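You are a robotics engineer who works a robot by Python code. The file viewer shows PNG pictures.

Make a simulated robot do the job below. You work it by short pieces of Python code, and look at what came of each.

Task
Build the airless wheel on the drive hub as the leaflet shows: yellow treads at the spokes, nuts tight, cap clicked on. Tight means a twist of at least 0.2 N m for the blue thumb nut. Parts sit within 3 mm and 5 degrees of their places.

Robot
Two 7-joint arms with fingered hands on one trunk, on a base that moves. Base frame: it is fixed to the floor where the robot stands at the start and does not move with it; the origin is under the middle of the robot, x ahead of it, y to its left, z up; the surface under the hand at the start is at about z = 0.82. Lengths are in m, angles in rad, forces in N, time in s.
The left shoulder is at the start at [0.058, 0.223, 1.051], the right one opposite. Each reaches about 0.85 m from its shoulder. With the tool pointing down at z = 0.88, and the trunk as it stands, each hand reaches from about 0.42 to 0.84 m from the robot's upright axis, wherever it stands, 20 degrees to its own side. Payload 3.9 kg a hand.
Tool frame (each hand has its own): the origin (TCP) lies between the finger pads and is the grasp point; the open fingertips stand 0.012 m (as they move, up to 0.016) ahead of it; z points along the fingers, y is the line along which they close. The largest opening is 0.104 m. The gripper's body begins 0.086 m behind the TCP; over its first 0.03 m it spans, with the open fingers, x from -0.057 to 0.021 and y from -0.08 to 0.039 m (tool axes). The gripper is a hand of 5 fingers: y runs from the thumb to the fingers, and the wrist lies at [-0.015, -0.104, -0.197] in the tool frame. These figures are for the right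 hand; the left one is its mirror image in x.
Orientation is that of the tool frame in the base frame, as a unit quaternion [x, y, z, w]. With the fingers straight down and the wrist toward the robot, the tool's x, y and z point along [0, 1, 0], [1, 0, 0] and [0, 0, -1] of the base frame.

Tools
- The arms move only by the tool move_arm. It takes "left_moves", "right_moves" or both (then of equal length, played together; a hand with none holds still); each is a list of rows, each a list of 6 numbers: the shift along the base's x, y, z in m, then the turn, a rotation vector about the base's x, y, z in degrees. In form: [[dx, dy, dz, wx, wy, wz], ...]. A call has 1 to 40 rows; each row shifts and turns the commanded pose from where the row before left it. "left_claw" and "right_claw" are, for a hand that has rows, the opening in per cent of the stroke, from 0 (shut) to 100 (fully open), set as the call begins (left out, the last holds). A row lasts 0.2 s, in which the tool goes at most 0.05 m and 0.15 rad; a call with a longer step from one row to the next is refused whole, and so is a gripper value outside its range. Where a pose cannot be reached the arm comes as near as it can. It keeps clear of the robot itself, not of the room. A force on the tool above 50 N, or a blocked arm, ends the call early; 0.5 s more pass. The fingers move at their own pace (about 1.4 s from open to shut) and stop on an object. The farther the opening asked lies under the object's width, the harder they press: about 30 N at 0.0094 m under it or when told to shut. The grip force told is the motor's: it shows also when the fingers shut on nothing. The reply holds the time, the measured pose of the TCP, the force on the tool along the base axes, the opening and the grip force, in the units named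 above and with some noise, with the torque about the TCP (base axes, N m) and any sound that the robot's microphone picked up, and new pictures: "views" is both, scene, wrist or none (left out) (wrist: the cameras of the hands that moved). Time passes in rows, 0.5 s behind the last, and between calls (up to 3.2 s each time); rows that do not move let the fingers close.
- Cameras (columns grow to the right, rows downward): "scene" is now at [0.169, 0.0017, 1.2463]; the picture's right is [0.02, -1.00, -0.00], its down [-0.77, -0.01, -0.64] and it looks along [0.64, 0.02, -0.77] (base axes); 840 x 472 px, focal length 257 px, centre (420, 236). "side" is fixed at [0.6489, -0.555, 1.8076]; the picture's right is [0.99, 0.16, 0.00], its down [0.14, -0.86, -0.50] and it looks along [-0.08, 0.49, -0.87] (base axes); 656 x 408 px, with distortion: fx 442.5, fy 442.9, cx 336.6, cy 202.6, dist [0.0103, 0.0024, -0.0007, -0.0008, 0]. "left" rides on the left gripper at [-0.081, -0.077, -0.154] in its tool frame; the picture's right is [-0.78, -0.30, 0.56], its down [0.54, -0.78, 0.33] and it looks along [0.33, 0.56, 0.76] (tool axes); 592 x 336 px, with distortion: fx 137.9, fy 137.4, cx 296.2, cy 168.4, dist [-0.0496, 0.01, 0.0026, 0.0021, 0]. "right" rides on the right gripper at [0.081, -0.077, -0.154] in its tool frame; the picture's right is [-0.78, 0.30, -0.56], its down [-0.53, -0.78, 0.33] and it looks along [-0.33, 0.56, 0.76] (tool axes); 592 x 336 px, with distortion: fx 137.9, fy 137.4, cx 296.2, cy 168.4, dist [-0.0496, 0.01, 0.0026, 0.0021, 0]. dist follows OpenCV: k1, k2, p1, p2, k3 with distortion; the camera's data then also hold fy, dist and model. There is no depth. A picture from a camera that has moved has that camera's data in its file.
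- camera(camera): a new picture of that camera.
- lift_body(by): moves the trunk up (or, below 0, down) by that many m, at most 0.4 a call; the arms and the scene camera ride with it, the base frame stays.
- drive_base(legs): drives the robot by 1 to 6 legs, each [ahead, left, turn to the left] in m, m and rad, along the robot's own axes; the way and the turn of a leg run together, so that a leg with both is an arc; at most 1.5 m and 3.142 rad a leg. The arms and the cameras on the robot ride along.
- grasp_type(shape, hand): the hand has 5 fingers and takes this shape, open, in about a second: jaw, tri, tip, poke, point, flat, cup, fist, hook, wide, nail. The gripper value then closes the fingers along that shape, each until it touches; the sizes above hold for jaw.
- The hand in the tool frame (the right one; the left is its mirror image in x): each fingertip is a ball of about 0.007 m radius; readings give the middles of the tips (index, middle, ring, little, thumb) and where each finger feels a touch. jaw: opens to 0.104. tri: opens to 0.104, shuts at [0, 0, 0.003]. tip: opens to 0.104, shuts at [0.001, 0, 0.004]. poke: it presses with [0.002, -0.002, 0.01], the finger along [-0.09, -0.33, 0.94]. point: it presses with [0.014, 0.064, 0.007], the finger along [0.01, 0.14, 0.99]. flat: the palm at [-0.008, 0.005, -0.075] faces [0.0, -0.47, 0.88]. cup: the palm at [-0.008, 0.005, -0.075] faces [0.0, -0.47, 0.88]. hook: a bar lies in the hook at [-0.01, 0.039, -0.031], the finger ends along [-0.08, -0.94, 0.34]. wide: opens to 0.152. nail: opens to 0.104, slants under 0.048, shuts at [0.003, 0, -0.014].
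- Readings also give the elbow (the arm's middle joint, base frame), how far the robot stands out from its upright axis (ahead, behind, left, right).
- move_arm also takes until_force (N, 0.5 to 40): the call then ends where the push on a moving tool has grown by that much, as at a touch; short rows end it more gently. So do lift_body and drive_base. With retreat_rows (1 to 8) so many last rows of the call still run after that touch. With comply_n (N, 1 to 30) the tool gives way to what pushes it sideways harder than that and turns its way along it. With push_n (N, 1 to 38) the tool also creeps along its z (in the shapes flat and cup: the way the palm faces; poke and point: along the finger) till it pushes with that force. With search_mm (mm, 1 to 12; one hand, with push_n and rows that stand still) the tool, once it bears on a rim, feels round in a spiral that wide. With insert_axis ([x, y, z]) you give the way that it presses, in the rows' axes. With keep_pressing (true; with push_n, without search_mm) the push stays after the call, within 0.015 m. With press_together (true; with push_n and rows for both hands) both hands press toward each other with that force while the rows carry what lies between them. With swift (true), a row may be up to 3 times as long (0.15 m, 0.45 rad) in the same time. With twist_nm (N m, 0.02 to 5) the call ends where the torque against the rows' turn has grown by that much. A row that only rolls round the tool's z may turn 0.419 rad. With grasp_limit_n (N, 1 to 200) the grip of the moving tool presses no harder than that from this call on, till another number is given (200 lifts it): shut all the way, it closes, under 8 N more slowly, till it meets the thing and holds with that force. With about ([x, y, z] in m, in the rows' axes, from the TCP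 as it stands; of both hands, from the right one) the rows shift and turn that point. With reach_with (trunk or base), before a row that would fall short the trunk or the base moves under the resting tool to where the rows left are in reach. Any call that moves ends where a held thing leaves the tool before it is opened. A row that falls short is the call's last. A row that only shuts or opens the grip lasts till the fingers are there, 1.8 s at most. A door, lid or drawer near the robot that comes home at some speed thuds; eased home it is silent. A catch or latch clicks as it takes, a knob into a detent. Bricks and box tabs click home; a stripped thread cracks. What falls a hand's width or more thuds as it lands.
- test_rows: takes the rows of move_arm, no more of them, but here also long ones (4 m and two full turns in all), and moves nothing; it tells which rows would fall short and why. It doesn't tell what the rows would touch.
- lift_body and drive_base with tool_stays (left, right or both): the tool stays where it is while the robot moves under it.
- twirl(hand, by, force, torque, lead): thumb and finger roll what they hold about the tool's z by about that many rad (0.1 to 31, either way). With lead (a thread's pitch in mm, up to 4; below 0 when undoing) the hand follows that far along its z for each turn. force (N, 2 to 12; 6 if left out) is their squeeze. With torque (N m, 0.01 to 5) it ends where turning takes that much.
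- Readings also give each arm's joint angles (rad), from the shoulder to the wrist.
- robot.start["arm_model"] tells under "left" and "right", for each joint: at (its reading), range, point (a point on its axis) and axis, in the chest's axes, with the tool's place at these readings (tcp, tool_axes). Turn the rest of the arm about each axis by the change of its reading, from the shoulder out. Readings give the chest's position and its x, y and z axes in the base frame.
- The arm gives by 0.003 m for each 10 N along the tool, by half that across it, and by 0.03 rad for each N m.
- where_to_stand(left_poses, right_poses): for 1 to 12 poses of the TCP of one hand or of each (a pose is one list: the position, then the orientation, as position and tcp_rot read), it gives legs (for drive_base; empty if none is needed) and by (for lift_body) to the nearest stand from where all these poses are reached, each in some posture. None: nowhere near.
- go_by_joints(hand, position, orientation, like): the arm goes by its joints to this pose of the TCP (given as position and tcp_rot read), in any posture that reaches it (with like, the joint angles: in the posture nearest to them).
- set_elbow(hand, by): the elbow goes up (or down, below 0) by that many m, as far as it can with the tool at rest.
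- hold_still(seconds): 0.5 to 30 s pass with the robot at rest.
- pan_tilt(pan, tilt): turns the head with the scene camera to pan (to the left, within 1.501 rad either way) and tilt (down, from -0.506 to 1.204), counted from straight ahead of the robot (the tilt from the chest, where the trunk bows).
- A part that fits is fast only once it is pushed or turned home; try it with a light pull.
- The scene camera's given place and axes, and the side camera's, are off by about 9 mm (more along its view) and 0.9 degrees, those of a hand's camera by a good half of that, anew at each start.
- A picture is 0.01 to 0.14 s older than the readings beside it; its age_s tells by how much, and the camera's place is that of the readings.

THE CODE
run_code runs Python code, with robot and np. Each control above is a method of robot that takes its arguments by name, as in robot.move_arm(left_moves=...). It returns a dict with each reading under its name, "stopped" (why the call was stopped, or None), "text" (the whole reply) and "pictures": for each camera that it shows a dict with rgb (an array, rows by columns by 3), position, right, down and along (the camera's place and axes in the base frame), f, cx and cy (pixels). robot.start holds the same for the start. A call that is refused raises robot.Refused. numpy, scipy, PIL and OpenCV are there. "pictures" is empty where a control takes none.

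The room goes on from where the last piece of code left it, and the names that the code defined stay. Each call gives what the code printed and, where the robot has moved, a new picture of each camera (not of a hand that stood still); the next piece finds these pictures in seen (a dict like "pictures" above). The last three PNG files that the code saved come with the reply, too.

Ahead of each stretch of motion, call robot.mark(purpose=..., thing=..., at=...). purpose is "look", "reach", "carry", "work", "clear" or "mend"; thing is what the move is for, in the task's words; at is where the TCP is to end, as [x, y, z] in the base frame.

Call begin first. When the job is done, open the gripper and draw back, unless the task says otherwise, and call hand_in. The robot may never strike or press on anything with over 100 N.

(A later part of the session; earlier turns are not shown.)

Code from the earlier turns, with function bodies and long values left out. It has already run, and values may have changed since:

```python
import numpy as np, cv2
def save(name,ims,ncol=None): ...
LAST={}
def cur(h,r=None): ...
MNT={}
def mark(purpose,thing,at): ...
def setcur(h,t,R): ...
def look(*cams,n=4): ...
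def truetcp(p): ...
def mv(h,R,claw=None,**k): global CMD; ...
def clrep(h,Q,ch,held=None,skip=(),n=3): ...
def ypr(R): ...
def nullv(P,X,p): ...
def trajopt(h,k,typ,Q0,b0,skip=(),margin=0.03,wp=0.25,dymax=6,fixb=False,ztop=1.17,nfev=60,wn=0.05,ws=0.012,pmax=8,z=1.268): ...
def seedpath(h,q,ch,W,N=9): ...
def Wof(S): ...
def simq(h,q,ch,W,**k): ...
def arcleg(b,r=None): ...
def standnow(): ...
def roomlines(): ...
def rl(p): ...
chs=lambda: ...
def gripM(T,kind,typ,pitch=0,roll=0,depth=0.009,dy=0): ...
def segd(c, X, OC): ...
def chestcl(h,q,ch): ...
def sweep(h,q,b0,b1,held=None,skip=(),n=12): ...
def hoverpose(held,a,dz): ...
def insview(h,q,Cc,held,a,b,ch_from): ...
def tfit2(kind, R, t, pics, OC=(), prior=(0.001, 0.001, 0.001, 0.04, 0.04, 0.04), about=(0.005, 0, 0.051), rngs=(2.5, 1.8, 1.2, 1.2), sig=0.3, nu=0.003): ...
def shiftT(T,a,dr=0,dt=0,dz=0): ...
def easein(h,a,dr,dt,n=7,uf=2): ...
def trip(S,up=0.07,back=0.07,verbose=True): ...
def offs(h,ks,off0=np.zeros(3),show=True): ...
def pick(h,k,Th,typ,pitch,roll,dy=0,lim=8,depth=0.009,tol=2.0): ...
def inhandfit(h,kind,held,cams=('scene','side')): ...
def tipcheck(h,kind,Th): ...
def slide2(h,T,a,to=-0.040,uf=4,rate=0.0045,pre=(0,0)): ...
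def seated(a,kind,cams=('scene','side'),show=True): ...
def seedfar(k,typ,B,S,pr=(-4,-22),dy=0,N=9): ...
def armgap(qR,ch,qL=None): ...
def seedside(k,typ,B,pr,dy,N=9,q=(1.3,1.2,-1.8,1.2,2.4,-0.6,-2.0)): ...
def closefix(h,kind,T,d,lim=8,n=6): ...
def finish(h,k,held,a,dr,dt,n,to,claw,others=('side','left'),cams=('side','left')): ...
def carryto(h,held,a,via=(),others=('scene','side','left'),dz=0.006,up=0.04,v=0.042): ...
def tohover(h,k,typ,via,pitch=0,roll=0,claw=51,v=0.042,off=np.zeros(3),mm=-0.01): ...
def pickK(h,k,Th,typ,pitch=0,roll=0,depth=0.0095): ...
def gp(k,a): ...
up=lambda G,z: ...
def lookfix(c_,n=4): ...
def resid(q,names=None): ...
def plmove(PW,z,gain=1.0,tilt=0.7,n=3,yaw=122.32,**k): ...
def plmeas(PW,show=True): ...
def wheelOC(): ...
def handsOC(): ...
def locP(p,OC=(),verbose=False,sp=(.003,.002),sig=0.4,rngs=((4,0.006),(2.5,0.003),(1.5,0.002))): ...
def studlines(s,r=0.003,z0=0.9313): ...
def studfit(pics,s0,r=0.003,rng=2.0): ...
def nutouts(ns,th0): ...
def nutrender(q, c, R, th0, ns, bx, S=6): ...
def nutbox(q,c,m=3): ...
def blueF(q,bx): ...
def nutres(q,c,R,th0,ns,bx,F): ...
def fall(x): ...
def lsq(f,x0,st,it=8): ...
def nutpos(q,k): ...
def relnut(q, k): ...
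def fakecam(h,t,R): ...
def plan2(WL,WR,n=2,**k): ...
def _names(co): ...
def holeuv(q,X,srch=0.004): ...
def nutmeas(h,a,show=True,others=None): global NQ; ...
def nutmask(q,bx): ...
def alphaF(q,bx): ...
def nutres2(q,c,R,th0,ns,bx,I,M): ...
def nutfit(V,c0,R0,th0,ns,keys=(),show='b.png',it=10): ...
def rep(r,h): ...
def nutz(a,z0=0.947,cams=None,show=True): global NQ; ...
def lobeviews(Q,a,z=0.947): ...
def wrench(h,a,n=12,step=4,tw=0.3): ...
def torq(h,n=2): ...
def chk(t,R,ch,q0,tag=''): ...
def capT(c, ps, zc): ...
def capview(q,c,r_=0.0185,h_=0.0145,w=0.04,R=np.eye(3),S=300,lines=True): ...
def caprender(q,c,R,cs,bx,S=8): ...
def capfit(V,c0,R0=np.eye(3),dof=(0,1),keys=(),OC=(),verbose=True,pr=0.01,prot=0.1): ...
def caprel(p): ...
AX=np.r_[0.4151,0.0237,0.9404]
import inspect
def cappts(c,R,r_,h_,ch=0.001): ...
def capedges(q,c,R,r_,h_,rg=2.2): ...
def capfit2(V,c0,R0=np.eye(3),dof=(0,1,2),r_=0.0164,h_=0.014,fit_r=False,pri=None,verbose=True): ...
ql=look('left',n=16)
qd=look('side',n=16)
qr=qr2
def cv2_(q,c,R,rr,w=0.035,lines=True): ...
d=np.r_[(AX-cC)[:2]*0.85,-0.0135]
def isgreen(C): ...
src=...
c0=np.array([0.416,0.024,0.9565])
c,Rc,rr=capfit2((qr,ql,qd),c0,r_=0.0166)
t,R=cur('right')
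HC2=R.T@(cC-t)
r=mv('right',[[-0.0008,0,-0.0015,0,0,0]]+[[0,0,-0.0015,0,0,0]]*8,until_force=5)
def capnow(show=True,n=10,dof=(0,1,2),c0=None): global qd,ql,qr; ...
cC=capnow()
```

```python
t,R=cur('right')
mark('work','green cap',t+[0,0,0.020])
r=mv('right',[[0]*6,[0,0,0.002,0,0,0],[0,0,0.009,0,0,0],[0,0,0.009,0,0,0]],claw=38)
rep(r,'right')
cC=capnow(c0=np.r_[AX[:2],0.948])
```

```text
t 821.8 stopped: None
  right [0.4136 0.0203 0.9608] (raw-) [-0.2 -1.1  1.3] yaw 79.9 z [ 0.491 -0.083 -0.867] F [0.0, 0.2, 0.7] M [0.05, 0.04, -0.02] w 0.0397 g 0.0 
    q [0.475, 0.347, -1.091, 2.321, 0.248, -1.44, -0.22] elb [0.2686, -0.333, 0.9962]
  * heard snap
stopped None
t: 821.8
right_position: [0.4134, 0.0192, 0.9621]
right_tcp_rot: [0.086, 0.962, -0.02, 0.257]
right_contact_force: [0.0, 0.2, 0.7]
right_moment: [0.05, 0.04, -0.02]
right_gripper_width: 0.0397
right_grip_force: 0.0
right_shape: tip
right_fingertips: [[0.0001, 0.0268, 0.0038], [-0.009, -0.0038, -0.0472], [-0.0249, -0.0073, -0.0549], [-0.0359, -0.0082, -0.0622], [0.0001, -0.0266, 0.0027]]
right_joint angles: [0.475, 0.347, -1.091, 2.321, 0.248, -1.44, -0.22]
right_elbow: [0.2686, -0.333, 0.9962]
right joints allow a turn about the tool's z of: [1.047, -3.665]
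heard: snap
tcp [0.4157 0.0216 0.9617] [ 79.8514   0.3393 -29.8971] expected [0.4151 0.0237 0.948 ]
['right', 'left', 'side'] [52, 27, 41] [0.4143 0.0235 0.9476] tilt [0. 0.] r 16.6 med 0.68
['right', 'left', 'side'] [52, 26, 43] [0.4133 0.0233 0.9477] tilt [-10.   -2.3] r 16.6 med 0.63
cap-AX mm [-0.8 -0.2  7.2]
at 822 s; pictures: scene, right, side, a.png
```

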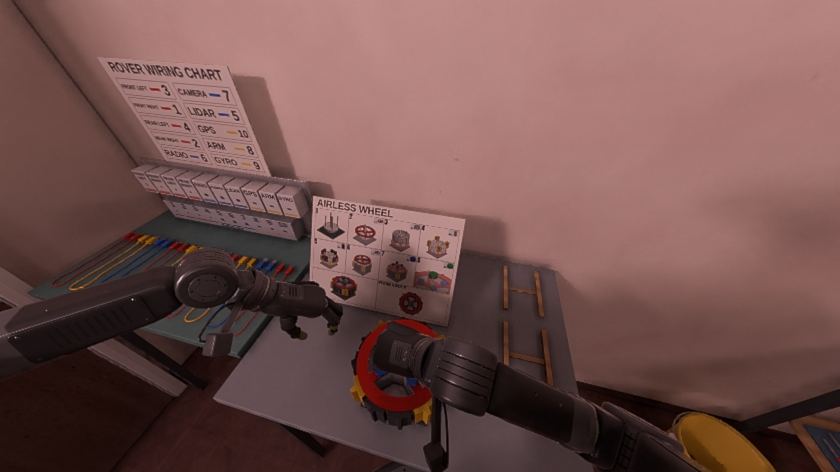

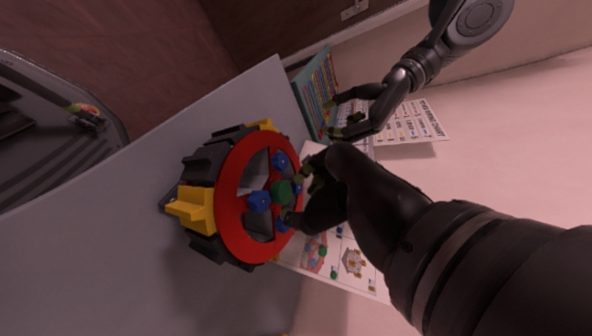

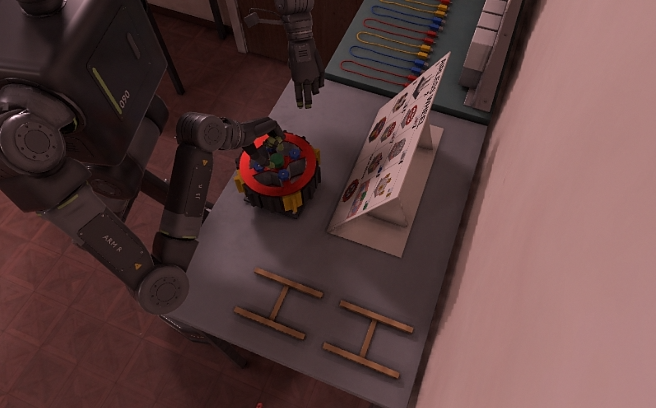

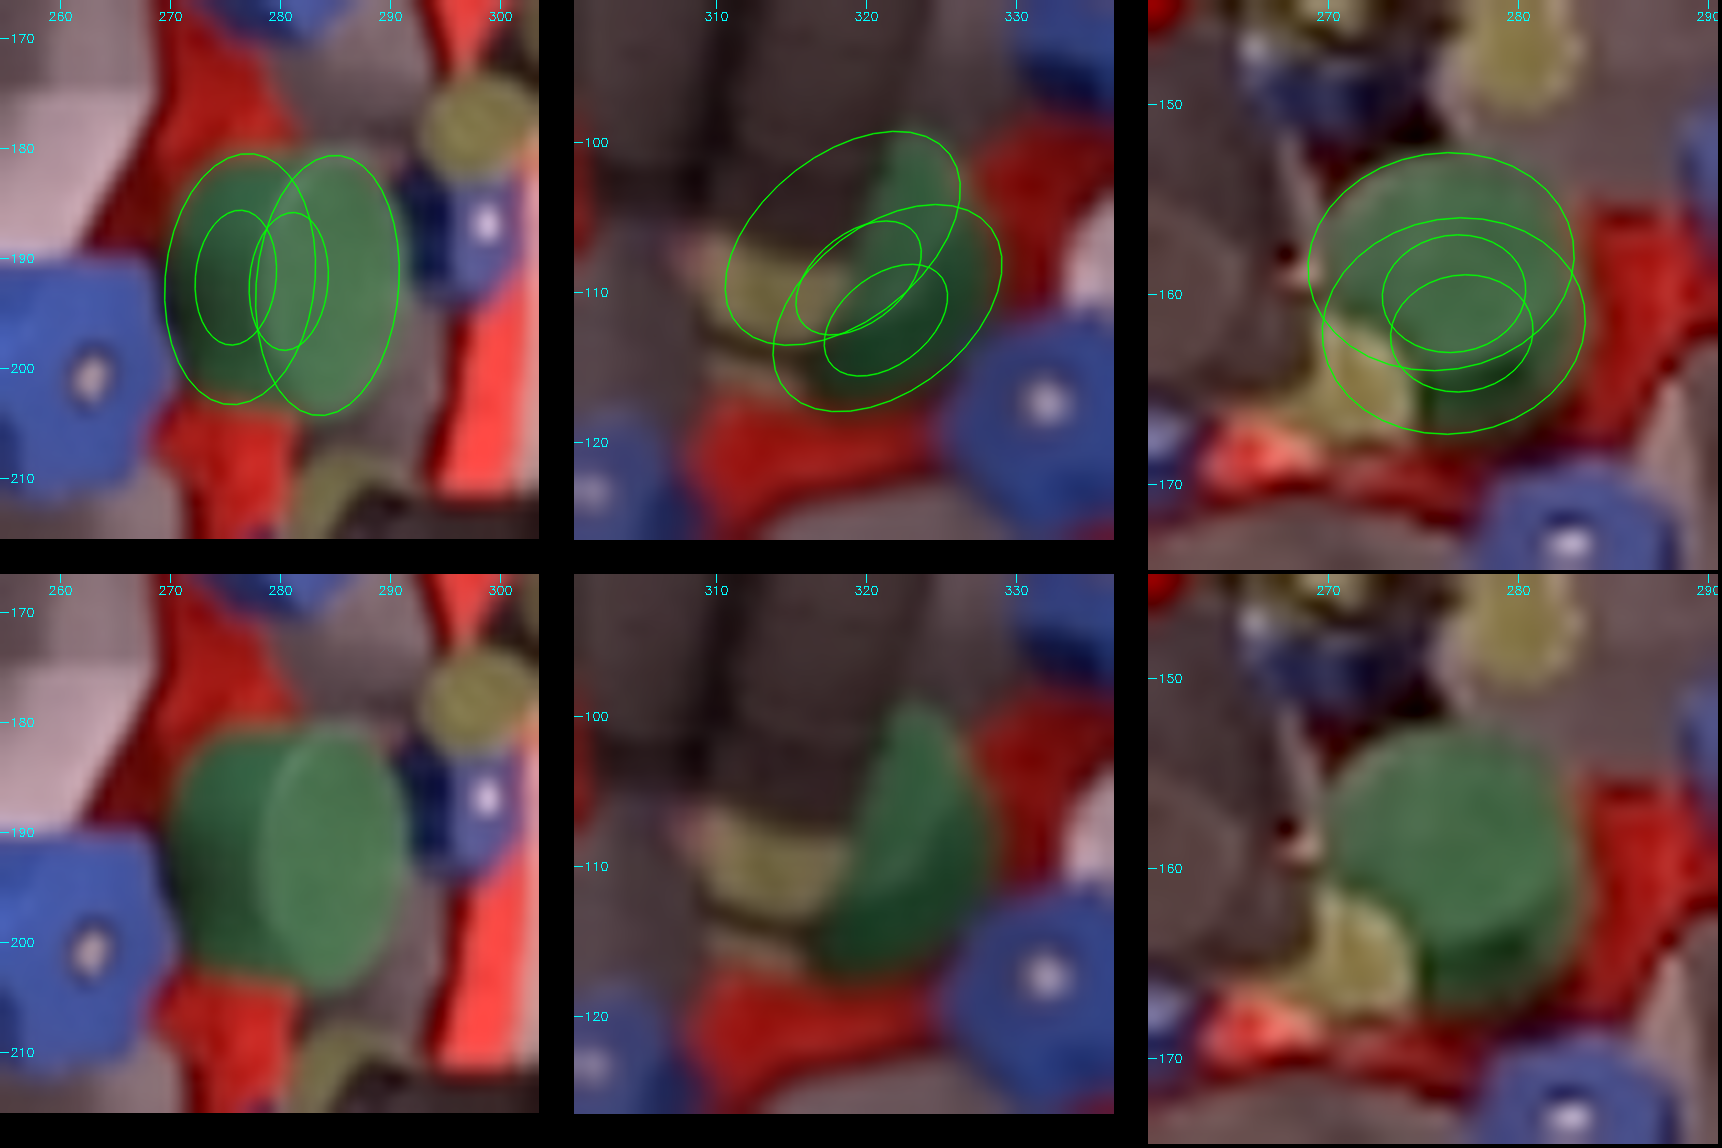

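```python
t,R=cur('right')
mark('work','green cap',[0.4138,0.0238,0.958])
r=mv('right',[[-0.001,0.001,0.0015,0,0,0],[-0.0008,0.001,0,0,0,0],[0]*6],claw=0,grasp_limit_n=10)
print(r['right_fingertips'])
r=mv('right',[[0,0,-0.002,0,0,0]]*11,until_force=15)
rep(r,'right')
cC=capnow(c0=np.r_[AX[:2],0.9475])
```

```text
t 822.9 stopped: None
  right [0.411  0.022  0.9646] (raw-) [ 0.9 -0.4  1.2] yaw 79.9 z [ 0.491 -0.083 -0.867] F [-0.1, -0.1, -1.3] M [0.03, 0.01, -0.02] w 0.0142 g 0.1 
    q [0.478, 0.337, -1.096, 2.328, 0.241, -1.457, -0.215] elb [0.2682, -0.3308, 0.9943]
[[0.0014, 0.0117, 0.0036], [-0.009, -0.0038, -0.0472], [-0.0249, -0.0073, -0.0549], [-0.0378, -0.0081, -0.0619], [0.0004, -0.0174, 0.0026]]
t 824.8 stopped: stopped in row 7 (right hand): the force on the tool changed by as much as was asked; the commanded pose now lies on the row's line, as far along as the tool got
  right [0.4146 0.0263 0.9626] (raw-) [ 0.9 -0.3  1.1] yaw 79.8 z [ 0.505 -0.076 -0.86 ] F [1.3, 1.6, 4.8] M [0.02, 0.02, -0.05] w 0.0 g 9.6 
    q [0.473, 0.337, -1.1, 2.316, 0.218, -1.431, -0.216] elb [0.2676, -0.3313, 0.9914]
stopped stopped in row 7 (right hand): the force on the tool changed by as much as was asked; the commanded pose now lies on the row's line, as far along as the tool got
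t: 824.8
right_position: [0.4155, 0.026, 0.9637]
right_tcp_rot: [0.088, 0.961, -0.016, 0.263]
right_contact_force: [1.3, 1.6, 4.8]
right_moment: [0.02, 0.02, -0.05]
right_gripper_width: 0.0
right_grip_force: 9.6
right_shape: tip
right_fingertips: [[0.0079, 0.0, 0.0043], [-0.0095, -0.0039, -0.0554], [-0.0256, -0.0066, -0.0619], [-0.0358, -0.0071, -0.0679], [0.0, -0.0041, 0.0017]]
right_joint angles: [0.473, 0.337, -1.1, 2.316, 0.218, -1.431, -0.216]
right_elbow: [0.2676, -0.3313, 0.9914]
right joints allow a turn about the tool's z of: [1.047, -3.665]
stopped in row 7 (right hand): the force on the tool changed by as much as was asked; the commanded pose now lies on the row's line, as far along as the tool got
tcp [0.4168 0.0269 0.9634] [ 79.7709   1.2634 -31.0656] expected [0.4151 0.0237 0.9475]
['right', 'left', 'side'] [39, 36, 36] [0.4146 0.023  0.9468] tilt [0. 0.] r 16.6 med 0.54
['right', 'left', 'side'] [35, 34, 38] [0.4138 0.0235 0.947 ] tilt [-7.6  8.3] r 16.6 med 0.52
cap-AX mm [-0.5 -0.7  6.4]
at 825 s; pictures: scene, right, side, a.png
```

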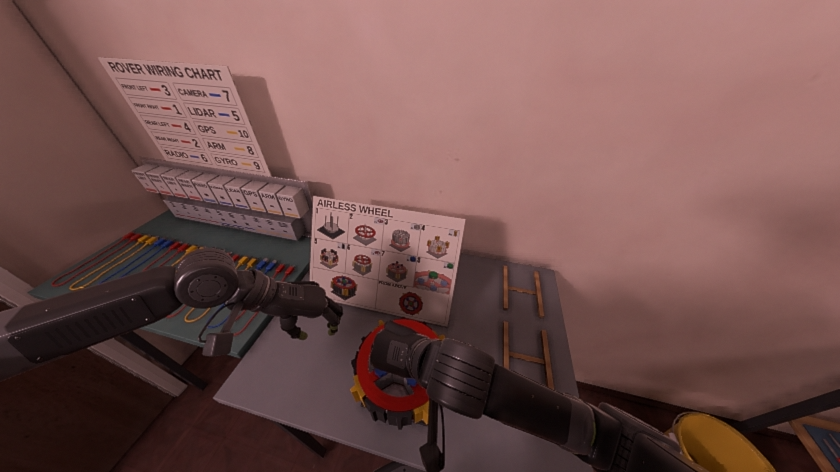

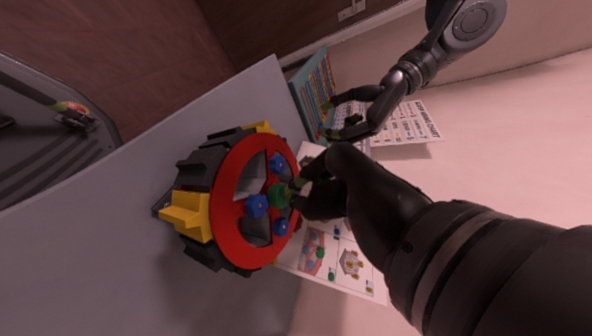

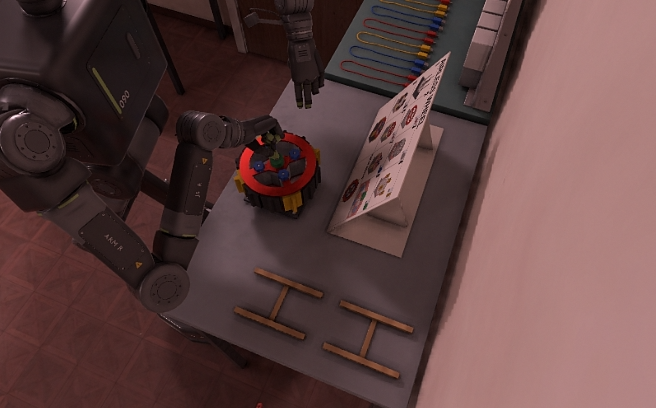

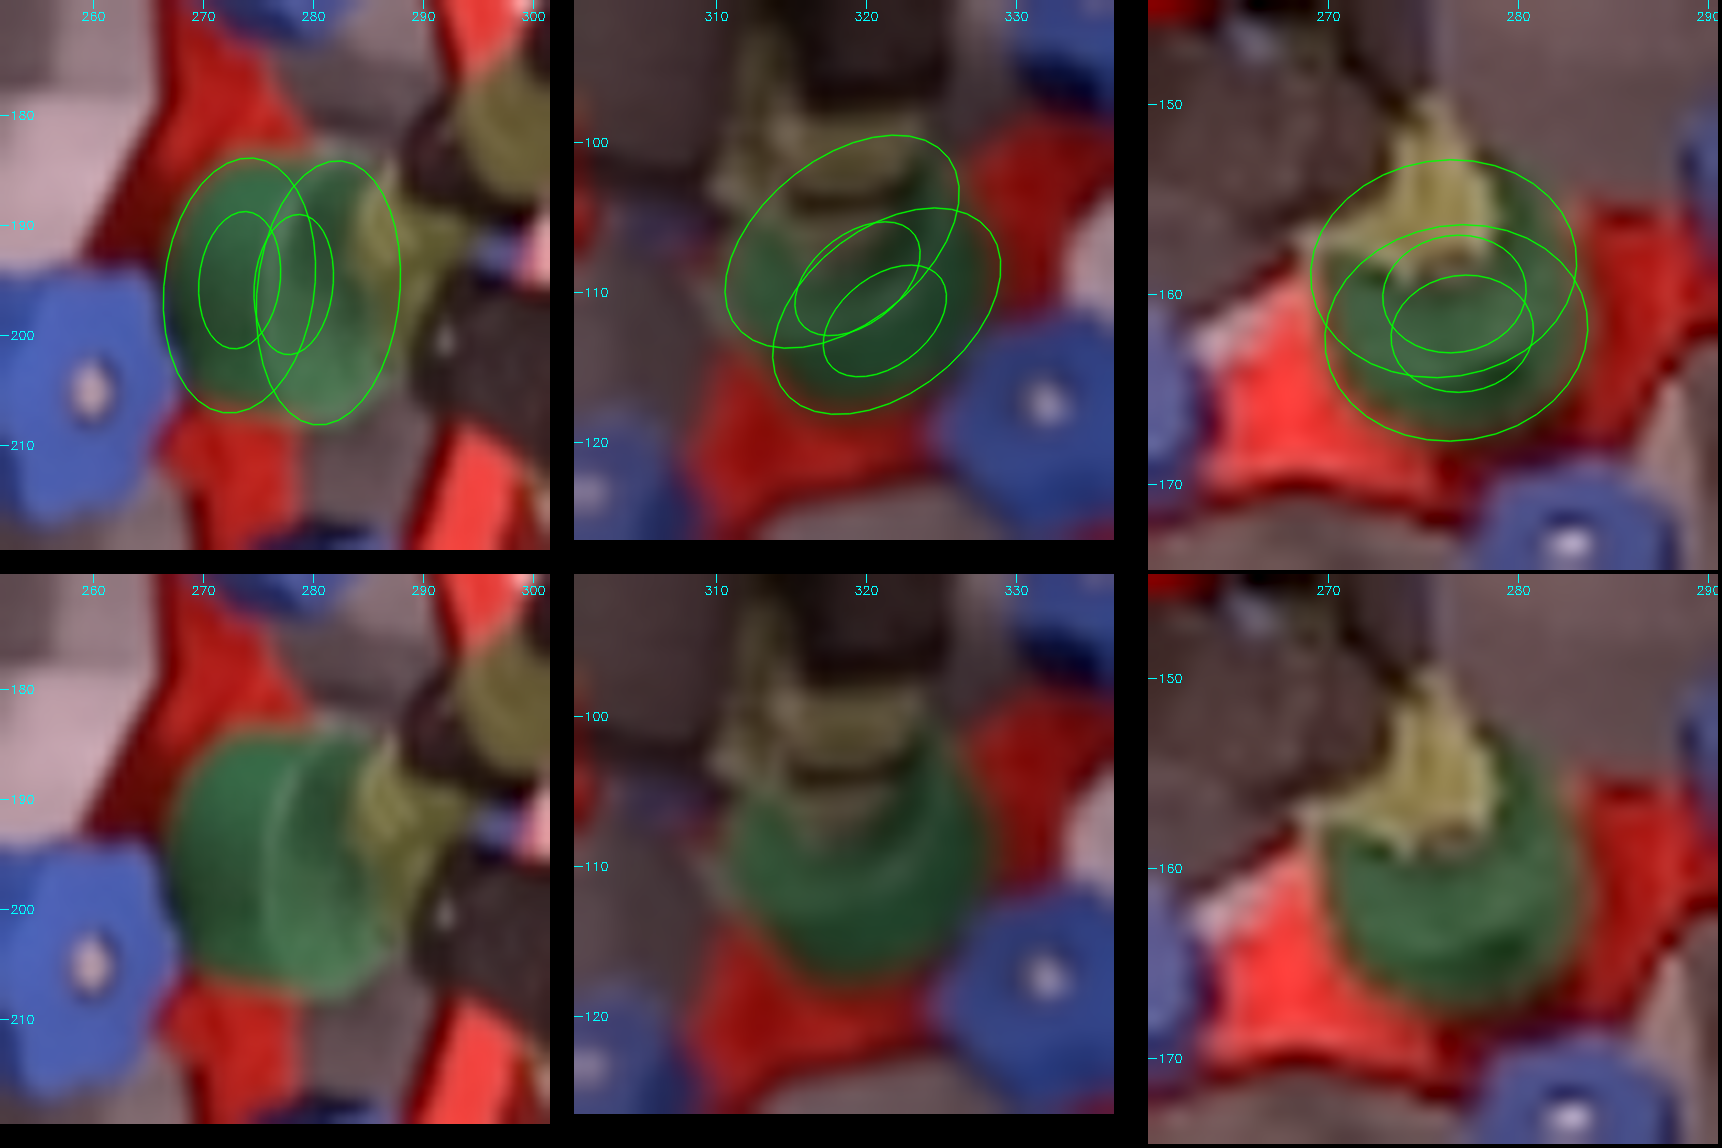

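```python
tg=np.array([0.4140,0.0236,0.9450])
mark('reach','green cap',tg)
r=mv('right',[[-0.001,-0.001,0.002,0,0,0],[-0.0005,-0.0005,0.0005,0,0,0],[0]*6],claw=42)
p=look('right',n=6); locP(p,handsOC()); setcur('right',*truetcp(p)); t,R=cur('right'); print(t,ypr(R))
d=tg-t; d[:2]*=0.85
r=mv('right',[np.r_[d[:2]*0.6,d[2]*0.25,0,0,0],np.r_[d[:2]*0.4,d[2]*0.25,0,0,0],[0,0,d[2]*0.25,0,0,0],[0,0,d[2]*0.2,0,0,0]],until_force=4)
cC=capnow(c0=np.r_[AX[:2],0.947]); print(LAST['right_fingertips'])
```

```text
t 825.9 stopped: None
  right [0.4125 0.0224 0.9634] (raw-) [ 0.1 -0.6  1. ] yaw 79.8 z [ 0.501 -0.08  -0.861] F [-0.1, 0.4, 0.3] M [-0.01, -0.02, 0.04] w 0.0428 g 0.0 
    q [0.471, 0.342, -1.1, 2.327, 0.223, -1.44, -0.216] elb [0.2663, -0.3284, 0.9914]
[0.4145 0.024  0.9632] [ 79.7203   0.7492 -30.5347]
t 827.1 stopped: None
  right [0.411  0.0231 0.9455] (raw-) [0.3 0.4 0.7] yaw 79.7 z [ 0.502 -0.081 -0.861] F [-0.3, -0.5, -0.3] M [-0.01, 0.0, -0.02] w 0.0437 g 0.1 
    q [0.44, 0.358, -1.122, 2.299, 0.187, -1.386, -0.216] elb [0.2579, -0.3341, 0.988]
tcp [0.4128 0.0253 0.9463] [ 79.7769   0.8149 -30.7131] expected [0.4151 0.0237 0.947 ]
['right', 'left', 'side'] [52, 0, 43] [0.415  0.0233 0.9489] tilt [0. 0.] r 16.6 med 0.94
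['right', 'left', 'side'] [44, 0, 43] [0.4136 0.0226 0.9483] tilt [-9.1 -5.7] r 16.6 med 0.52
cap-AX mm [-0.1 -0.4  8.5]
[[-0.0008, 0.0277, 0.0038], [-0.0092, -0.0036, -0.0462], [-0.0249, -0.0071, -0.0544], [-0.0369, -0.0086, -0.0617], [-0.0008, -0.0297, 0.0028]]
at 827 s; pictures: scene, right, side, a.png
```

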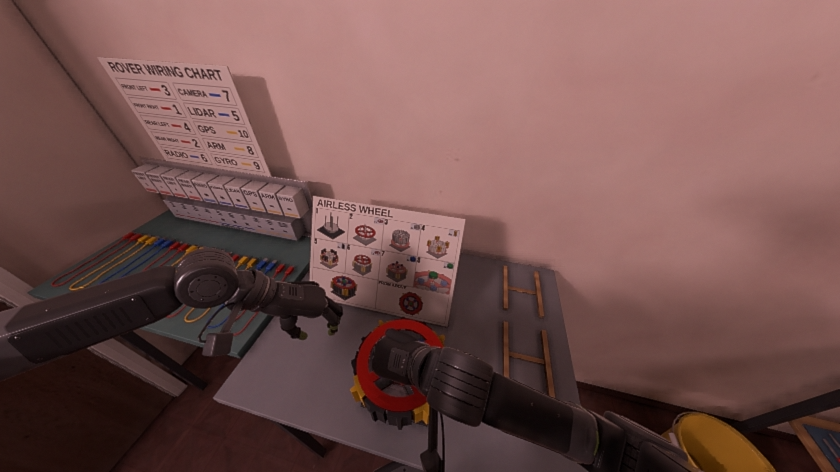

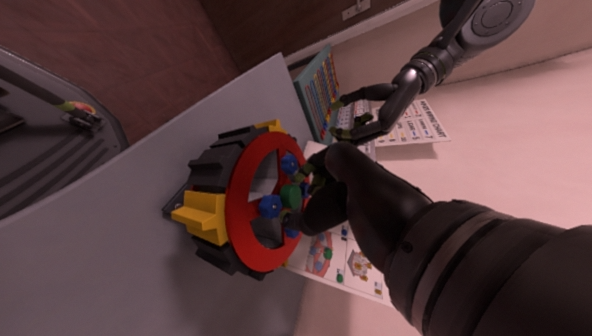

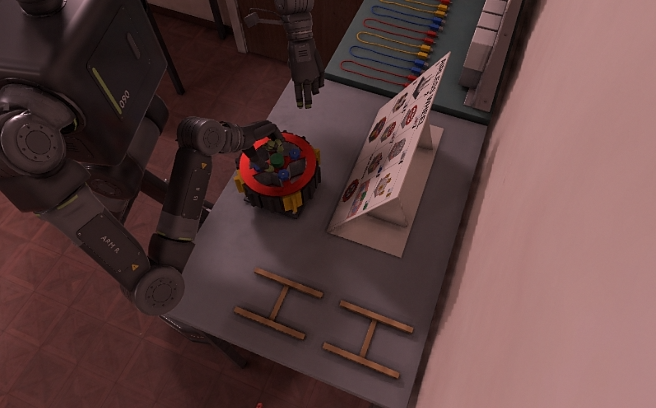

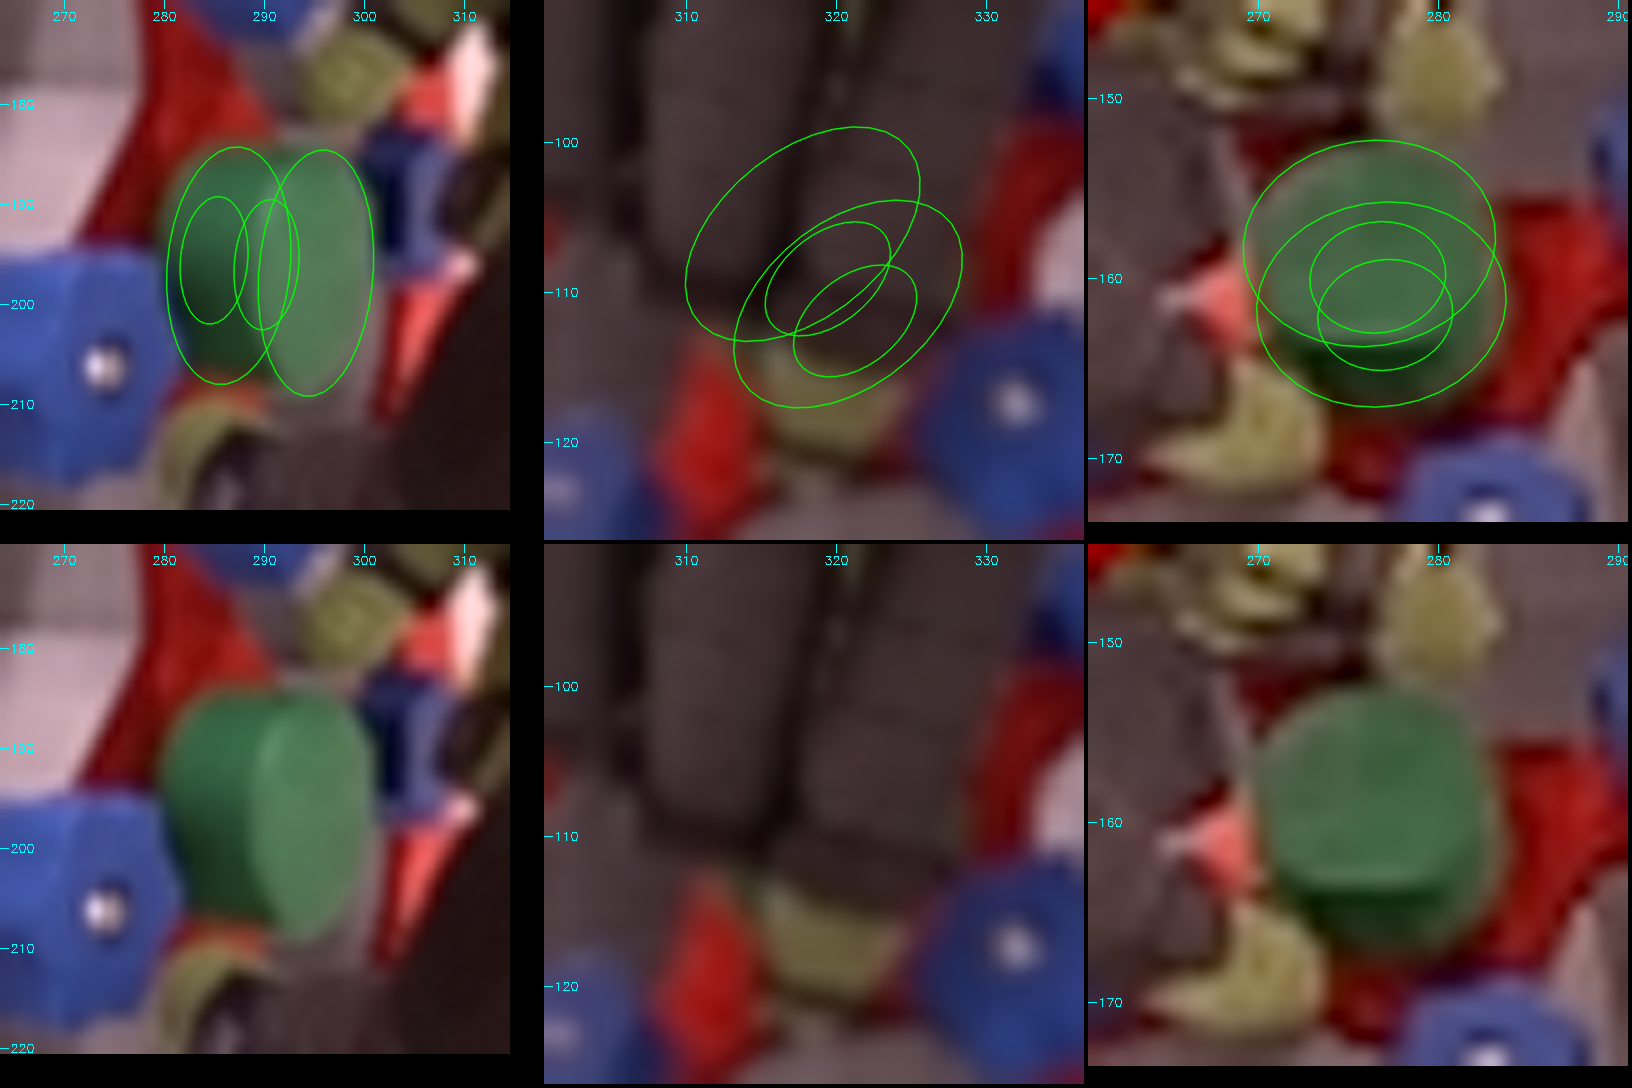

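```python
t,R=cur('right')
mark('work','green cap',t+[0,0,0.001])
r=mv('right',[[0,0,-0.0012,0,0,0],[0]*6,[0]*6],claw=0,grasp_limit_n=6)
print(r['right_fingertips'][0],r['right_fingertips'][4])
if r['right_gripper_width']<0.035:
    r=mv('right',[[0,0,0.001,0,0,0]]*7,until_force=2.5)
    rep(r,'right')
cC=capnow(c0=np.r_[AX[:2],0.9475])
```

```text
t 828.2 stopped: None
  right [0.412  0.0241 0.9447] (raw-) [ 0.2 -0.8  0.9] yaw 79.8 z [ 0.502 -0.079 -0.861] F [-0.6, 0.0, 0.0] M [-0.01, 0.0, 0.02] w 0.0315 g 6.0 
    q [0.44, 0.358, -1.121, 2.295, 0.188, -1.381, -0.218] elb [0.2577, -0.3324, 0.9904]
  * right_mean force [-0.31, -0.15, -0.18]
  * right_touch [[-0.0005, 0.0161, 0.0029], None, None, None, [0.0002, -0.0166, 0.0032]]
[-0.0001, 0.022, 0.0039] [0.0007, -0.0239, 0.003]
t 829.4 stopped: stopped in row 4 (right hand): the force on the tool changed by as much as was asked; the commanded pose now lies on the row's line, as far along as the tool got
  right [0.4129 0.0222 0.9448] (raw-) [ 0.7 -0.4  1.2] yaw 79.7 z [ 0.502 -0.081 -0.861] F [-1.5, -1.8, -0.5] M [0.0, -0.02, -0.01] w 0.0307 g 6.1 
    q [0.442, 0.36, -1.119, 2.295, 0.192, -1.381, -0.218] elb [0.258, -0.3351, 0.9901]
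  * right_touch [[0.0012, 0.0163, 0.0026], None, None, None, [0.0007, -0.017, 0.0026]]
stopped stopped in row 4 (right hand): the force on the tool changed by as much as was asked; the commanded pose now lies on the row's line, as far along as the tool got
t: 829.4
right_position: [0.4136, 0.0218, 0.946]
right_tcp_rot: [0.088, 0.961, -0.019, 0.263]
right_contact_force: [-1.5, -1.8, -0.5]
right_moment: [0.0, -0.02, -0.01]
right_gripper_width: 0.0307
right_grip_force: 6.1
right_shape: tip
right_fingertips: [[0.0009, 0.0201, 0.004], [-0.009, -0.0042, -0.057], [-0.0251, -0.0058, -0.0631], [-0.036, -0.0061, -0.0699], [0.0007, -0.0218, 0.0033]]
right_touch: [[0.0012, 0.0163, 0.0026], -, -, -, [0.0007, -0.017, 0.0026]]
right_joint angles: [0.442, 0.36, -1.119, 2.295, 0.192, -1.381, -0.218]
right_elbow: [0.258, -0.3351, 0.9901]
right joints allow a turn about the tool's z of: [0.873, -3.665]
stopped in row 4 (right hand): the force on the tool changed by as much as was asked; the commanded pose now lies on the row's line, as far along as the tool got
tcp [0.4143 0.0245 0.9463] [ 79.6942   0.8254 -30.6603] expected [0.4151 0.0237 0.9475]
['right', 'left', 'side'] [35, 6, 32] [0.4141 0.0234 0.9481] tilt [0. 0.] r 16.6 med 0.89
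['right', 'left', 'side'] [36, 6, 36] [0.4131 0.0235 0.9486] tilt [-8.5 -2.9] r 16.6 med 0.76
cap-AX mm [-1.  -0.3  7.7]
at 829 s; pictures: scene, right, side, a.png
```

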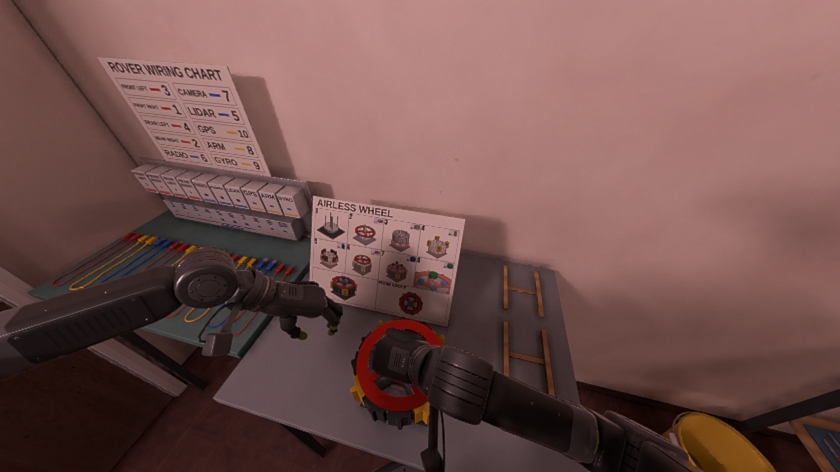

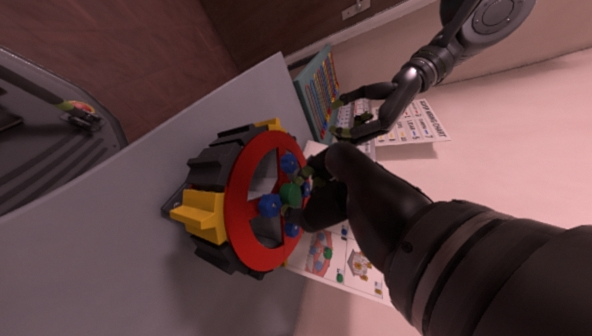

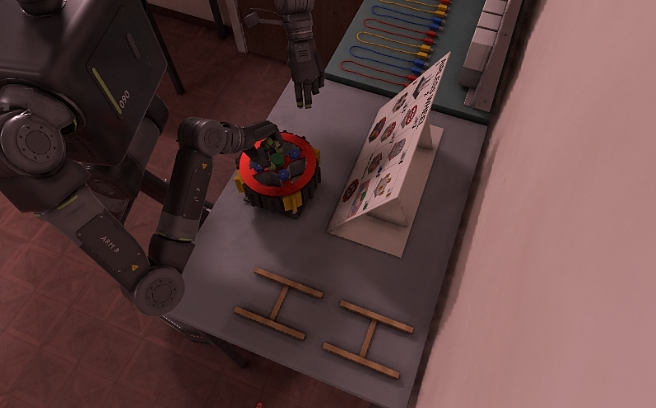

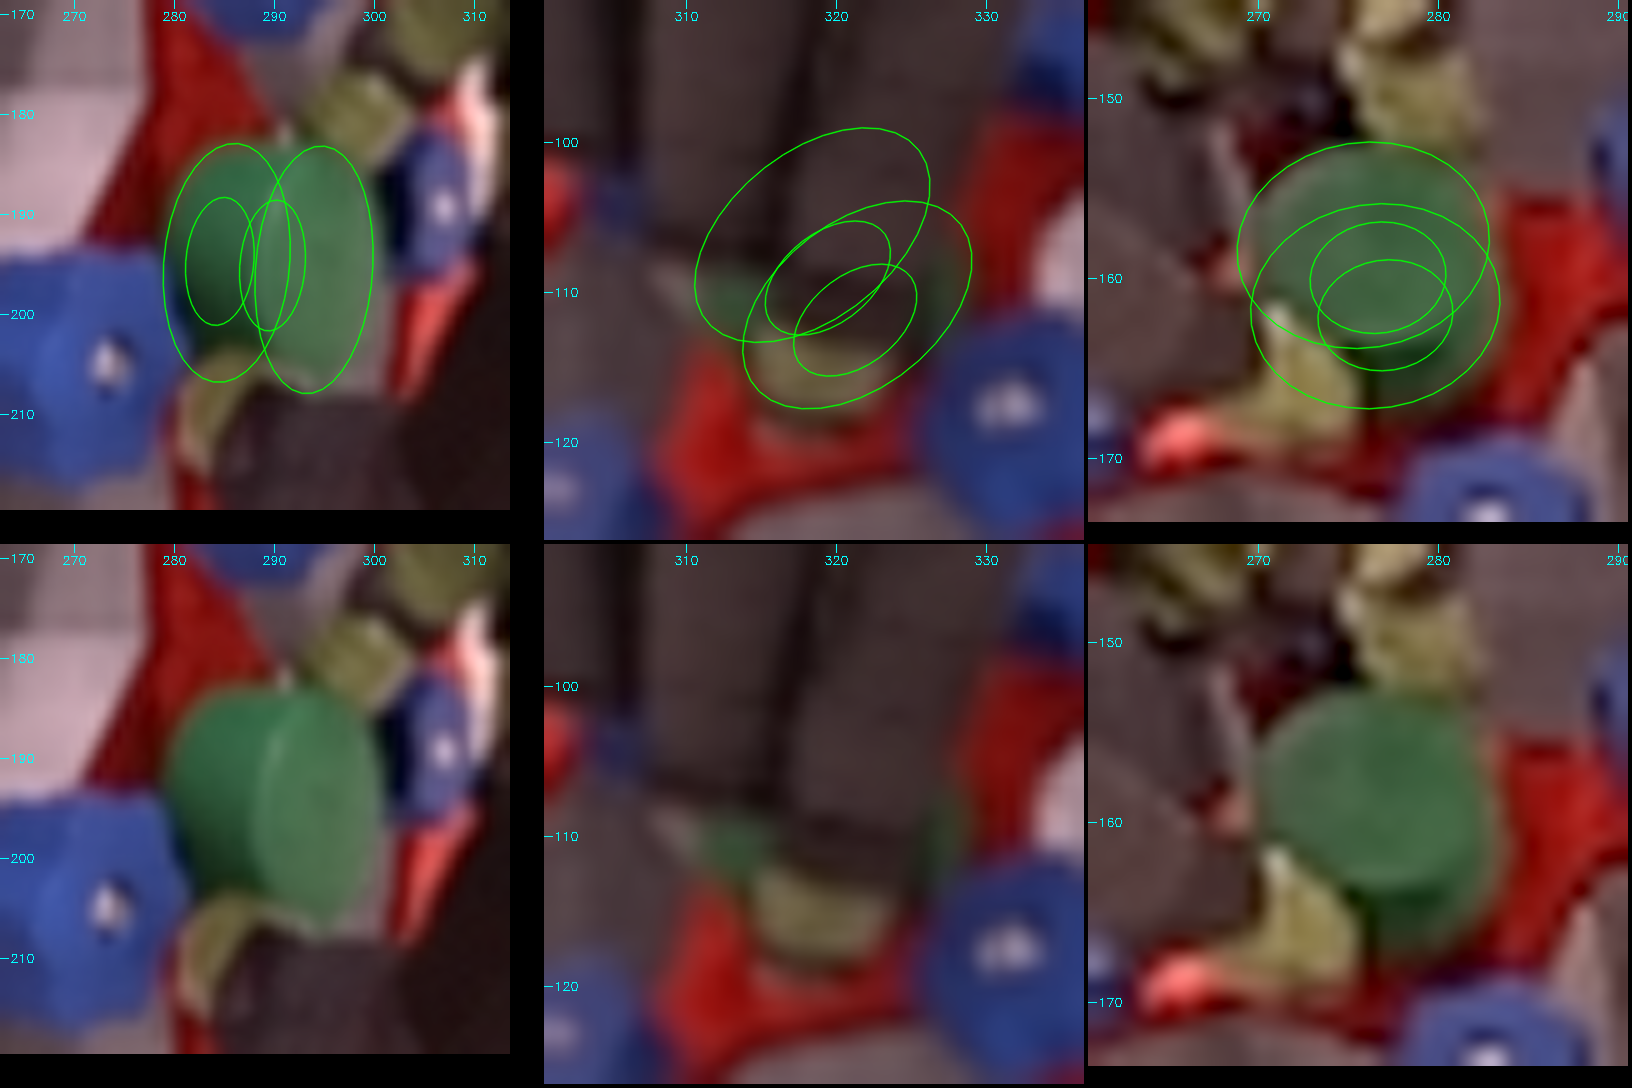

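```python
r=mv('right',[[-0.0003,-0.0003,0.0013,0,0,0],[0,0,0.0012,0,0,0],[0]*6,[0]*6,[0]*6,[0]*6])
rep(r,'right')
cC=capnow(c0=np.r_[AX[:2],0.9475])
```

```text
t 830.7 stopped: None
  right [0.4125 0.0229 0.9472] (raw-) [ 0.  -1.5  1.2] yaw 79.8 z [ 0.501 -0.082 -0.861] F [-2.0, -1.9, -2.5] M [0.02, -0.01, 0.0] w 0.0305 g 5.6 
    q [0.445, 0.356, -1.117, 2.297, 0.194, -1.388, -0.218] elb [0.2595, -0.3323, 0.989]
  * right_mean force [-0.83, -1.99, -2.82]
  * right_touch [[0.0006, 0.0154, 0.0033], None, None, None, [0.0011, -0.0178, 0.0033]]
stopped None
t: 830.7
right_position: [0.4125, 0.0214, 0.9484]
right_tcp_rot: [0.088, 0.961, -0.019, 0.262]
right_contact_force: [-2.0, -1.9, -2.5]
right_mean force: [-0.83, -1.99, -2.82]
right_moment: [0.02, -0.01, 0.0]
right_gripper_width: 0.0305
right_grip_force: 5.6
right_shape: tip
right_fingertips: [[0.0009, 0.0201, 0.004], [-0.009, -0.0024, -0.0591], [-0.0251, -0.0047, -0.0646], [-0.0374, -0.0061, -0.0702], [0.0007, -0.0218, 0.0033]]
right_touch: [[0.0006, 0.0154, 0.0033], -, -, -, [0.0011, -0.0178, 0.0033]]
right_joint angles: [0.445, 0.356, -1.117, 2.297, 0.194, -1.388, -0.218]
right_elbow: [0.2595, -0.3323, 0.989]
right joints allow a turn about the tool's z of: [0.873, -3.665]
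tcp [0.4146 0.0246 0.9473] [ 79.7317   0.8621 -30.7983] expected [0.4151 0.0237 0.9475]
['right', 'left', 'side'] [33, 11, 29] [0.4141 0.0235 0.9477] tilt [0. 0.] r 16.6 med 0.81
['right', 'left', 'side'] [35, 11, 35] [0.4132 0.0235 0.9484] tilt [-7.5 -2.6] r 16.6 med 0.56
cap-AX mm [-1.  -0.2  7.3]
at 831 s; pictures: scene, side, a.png
```

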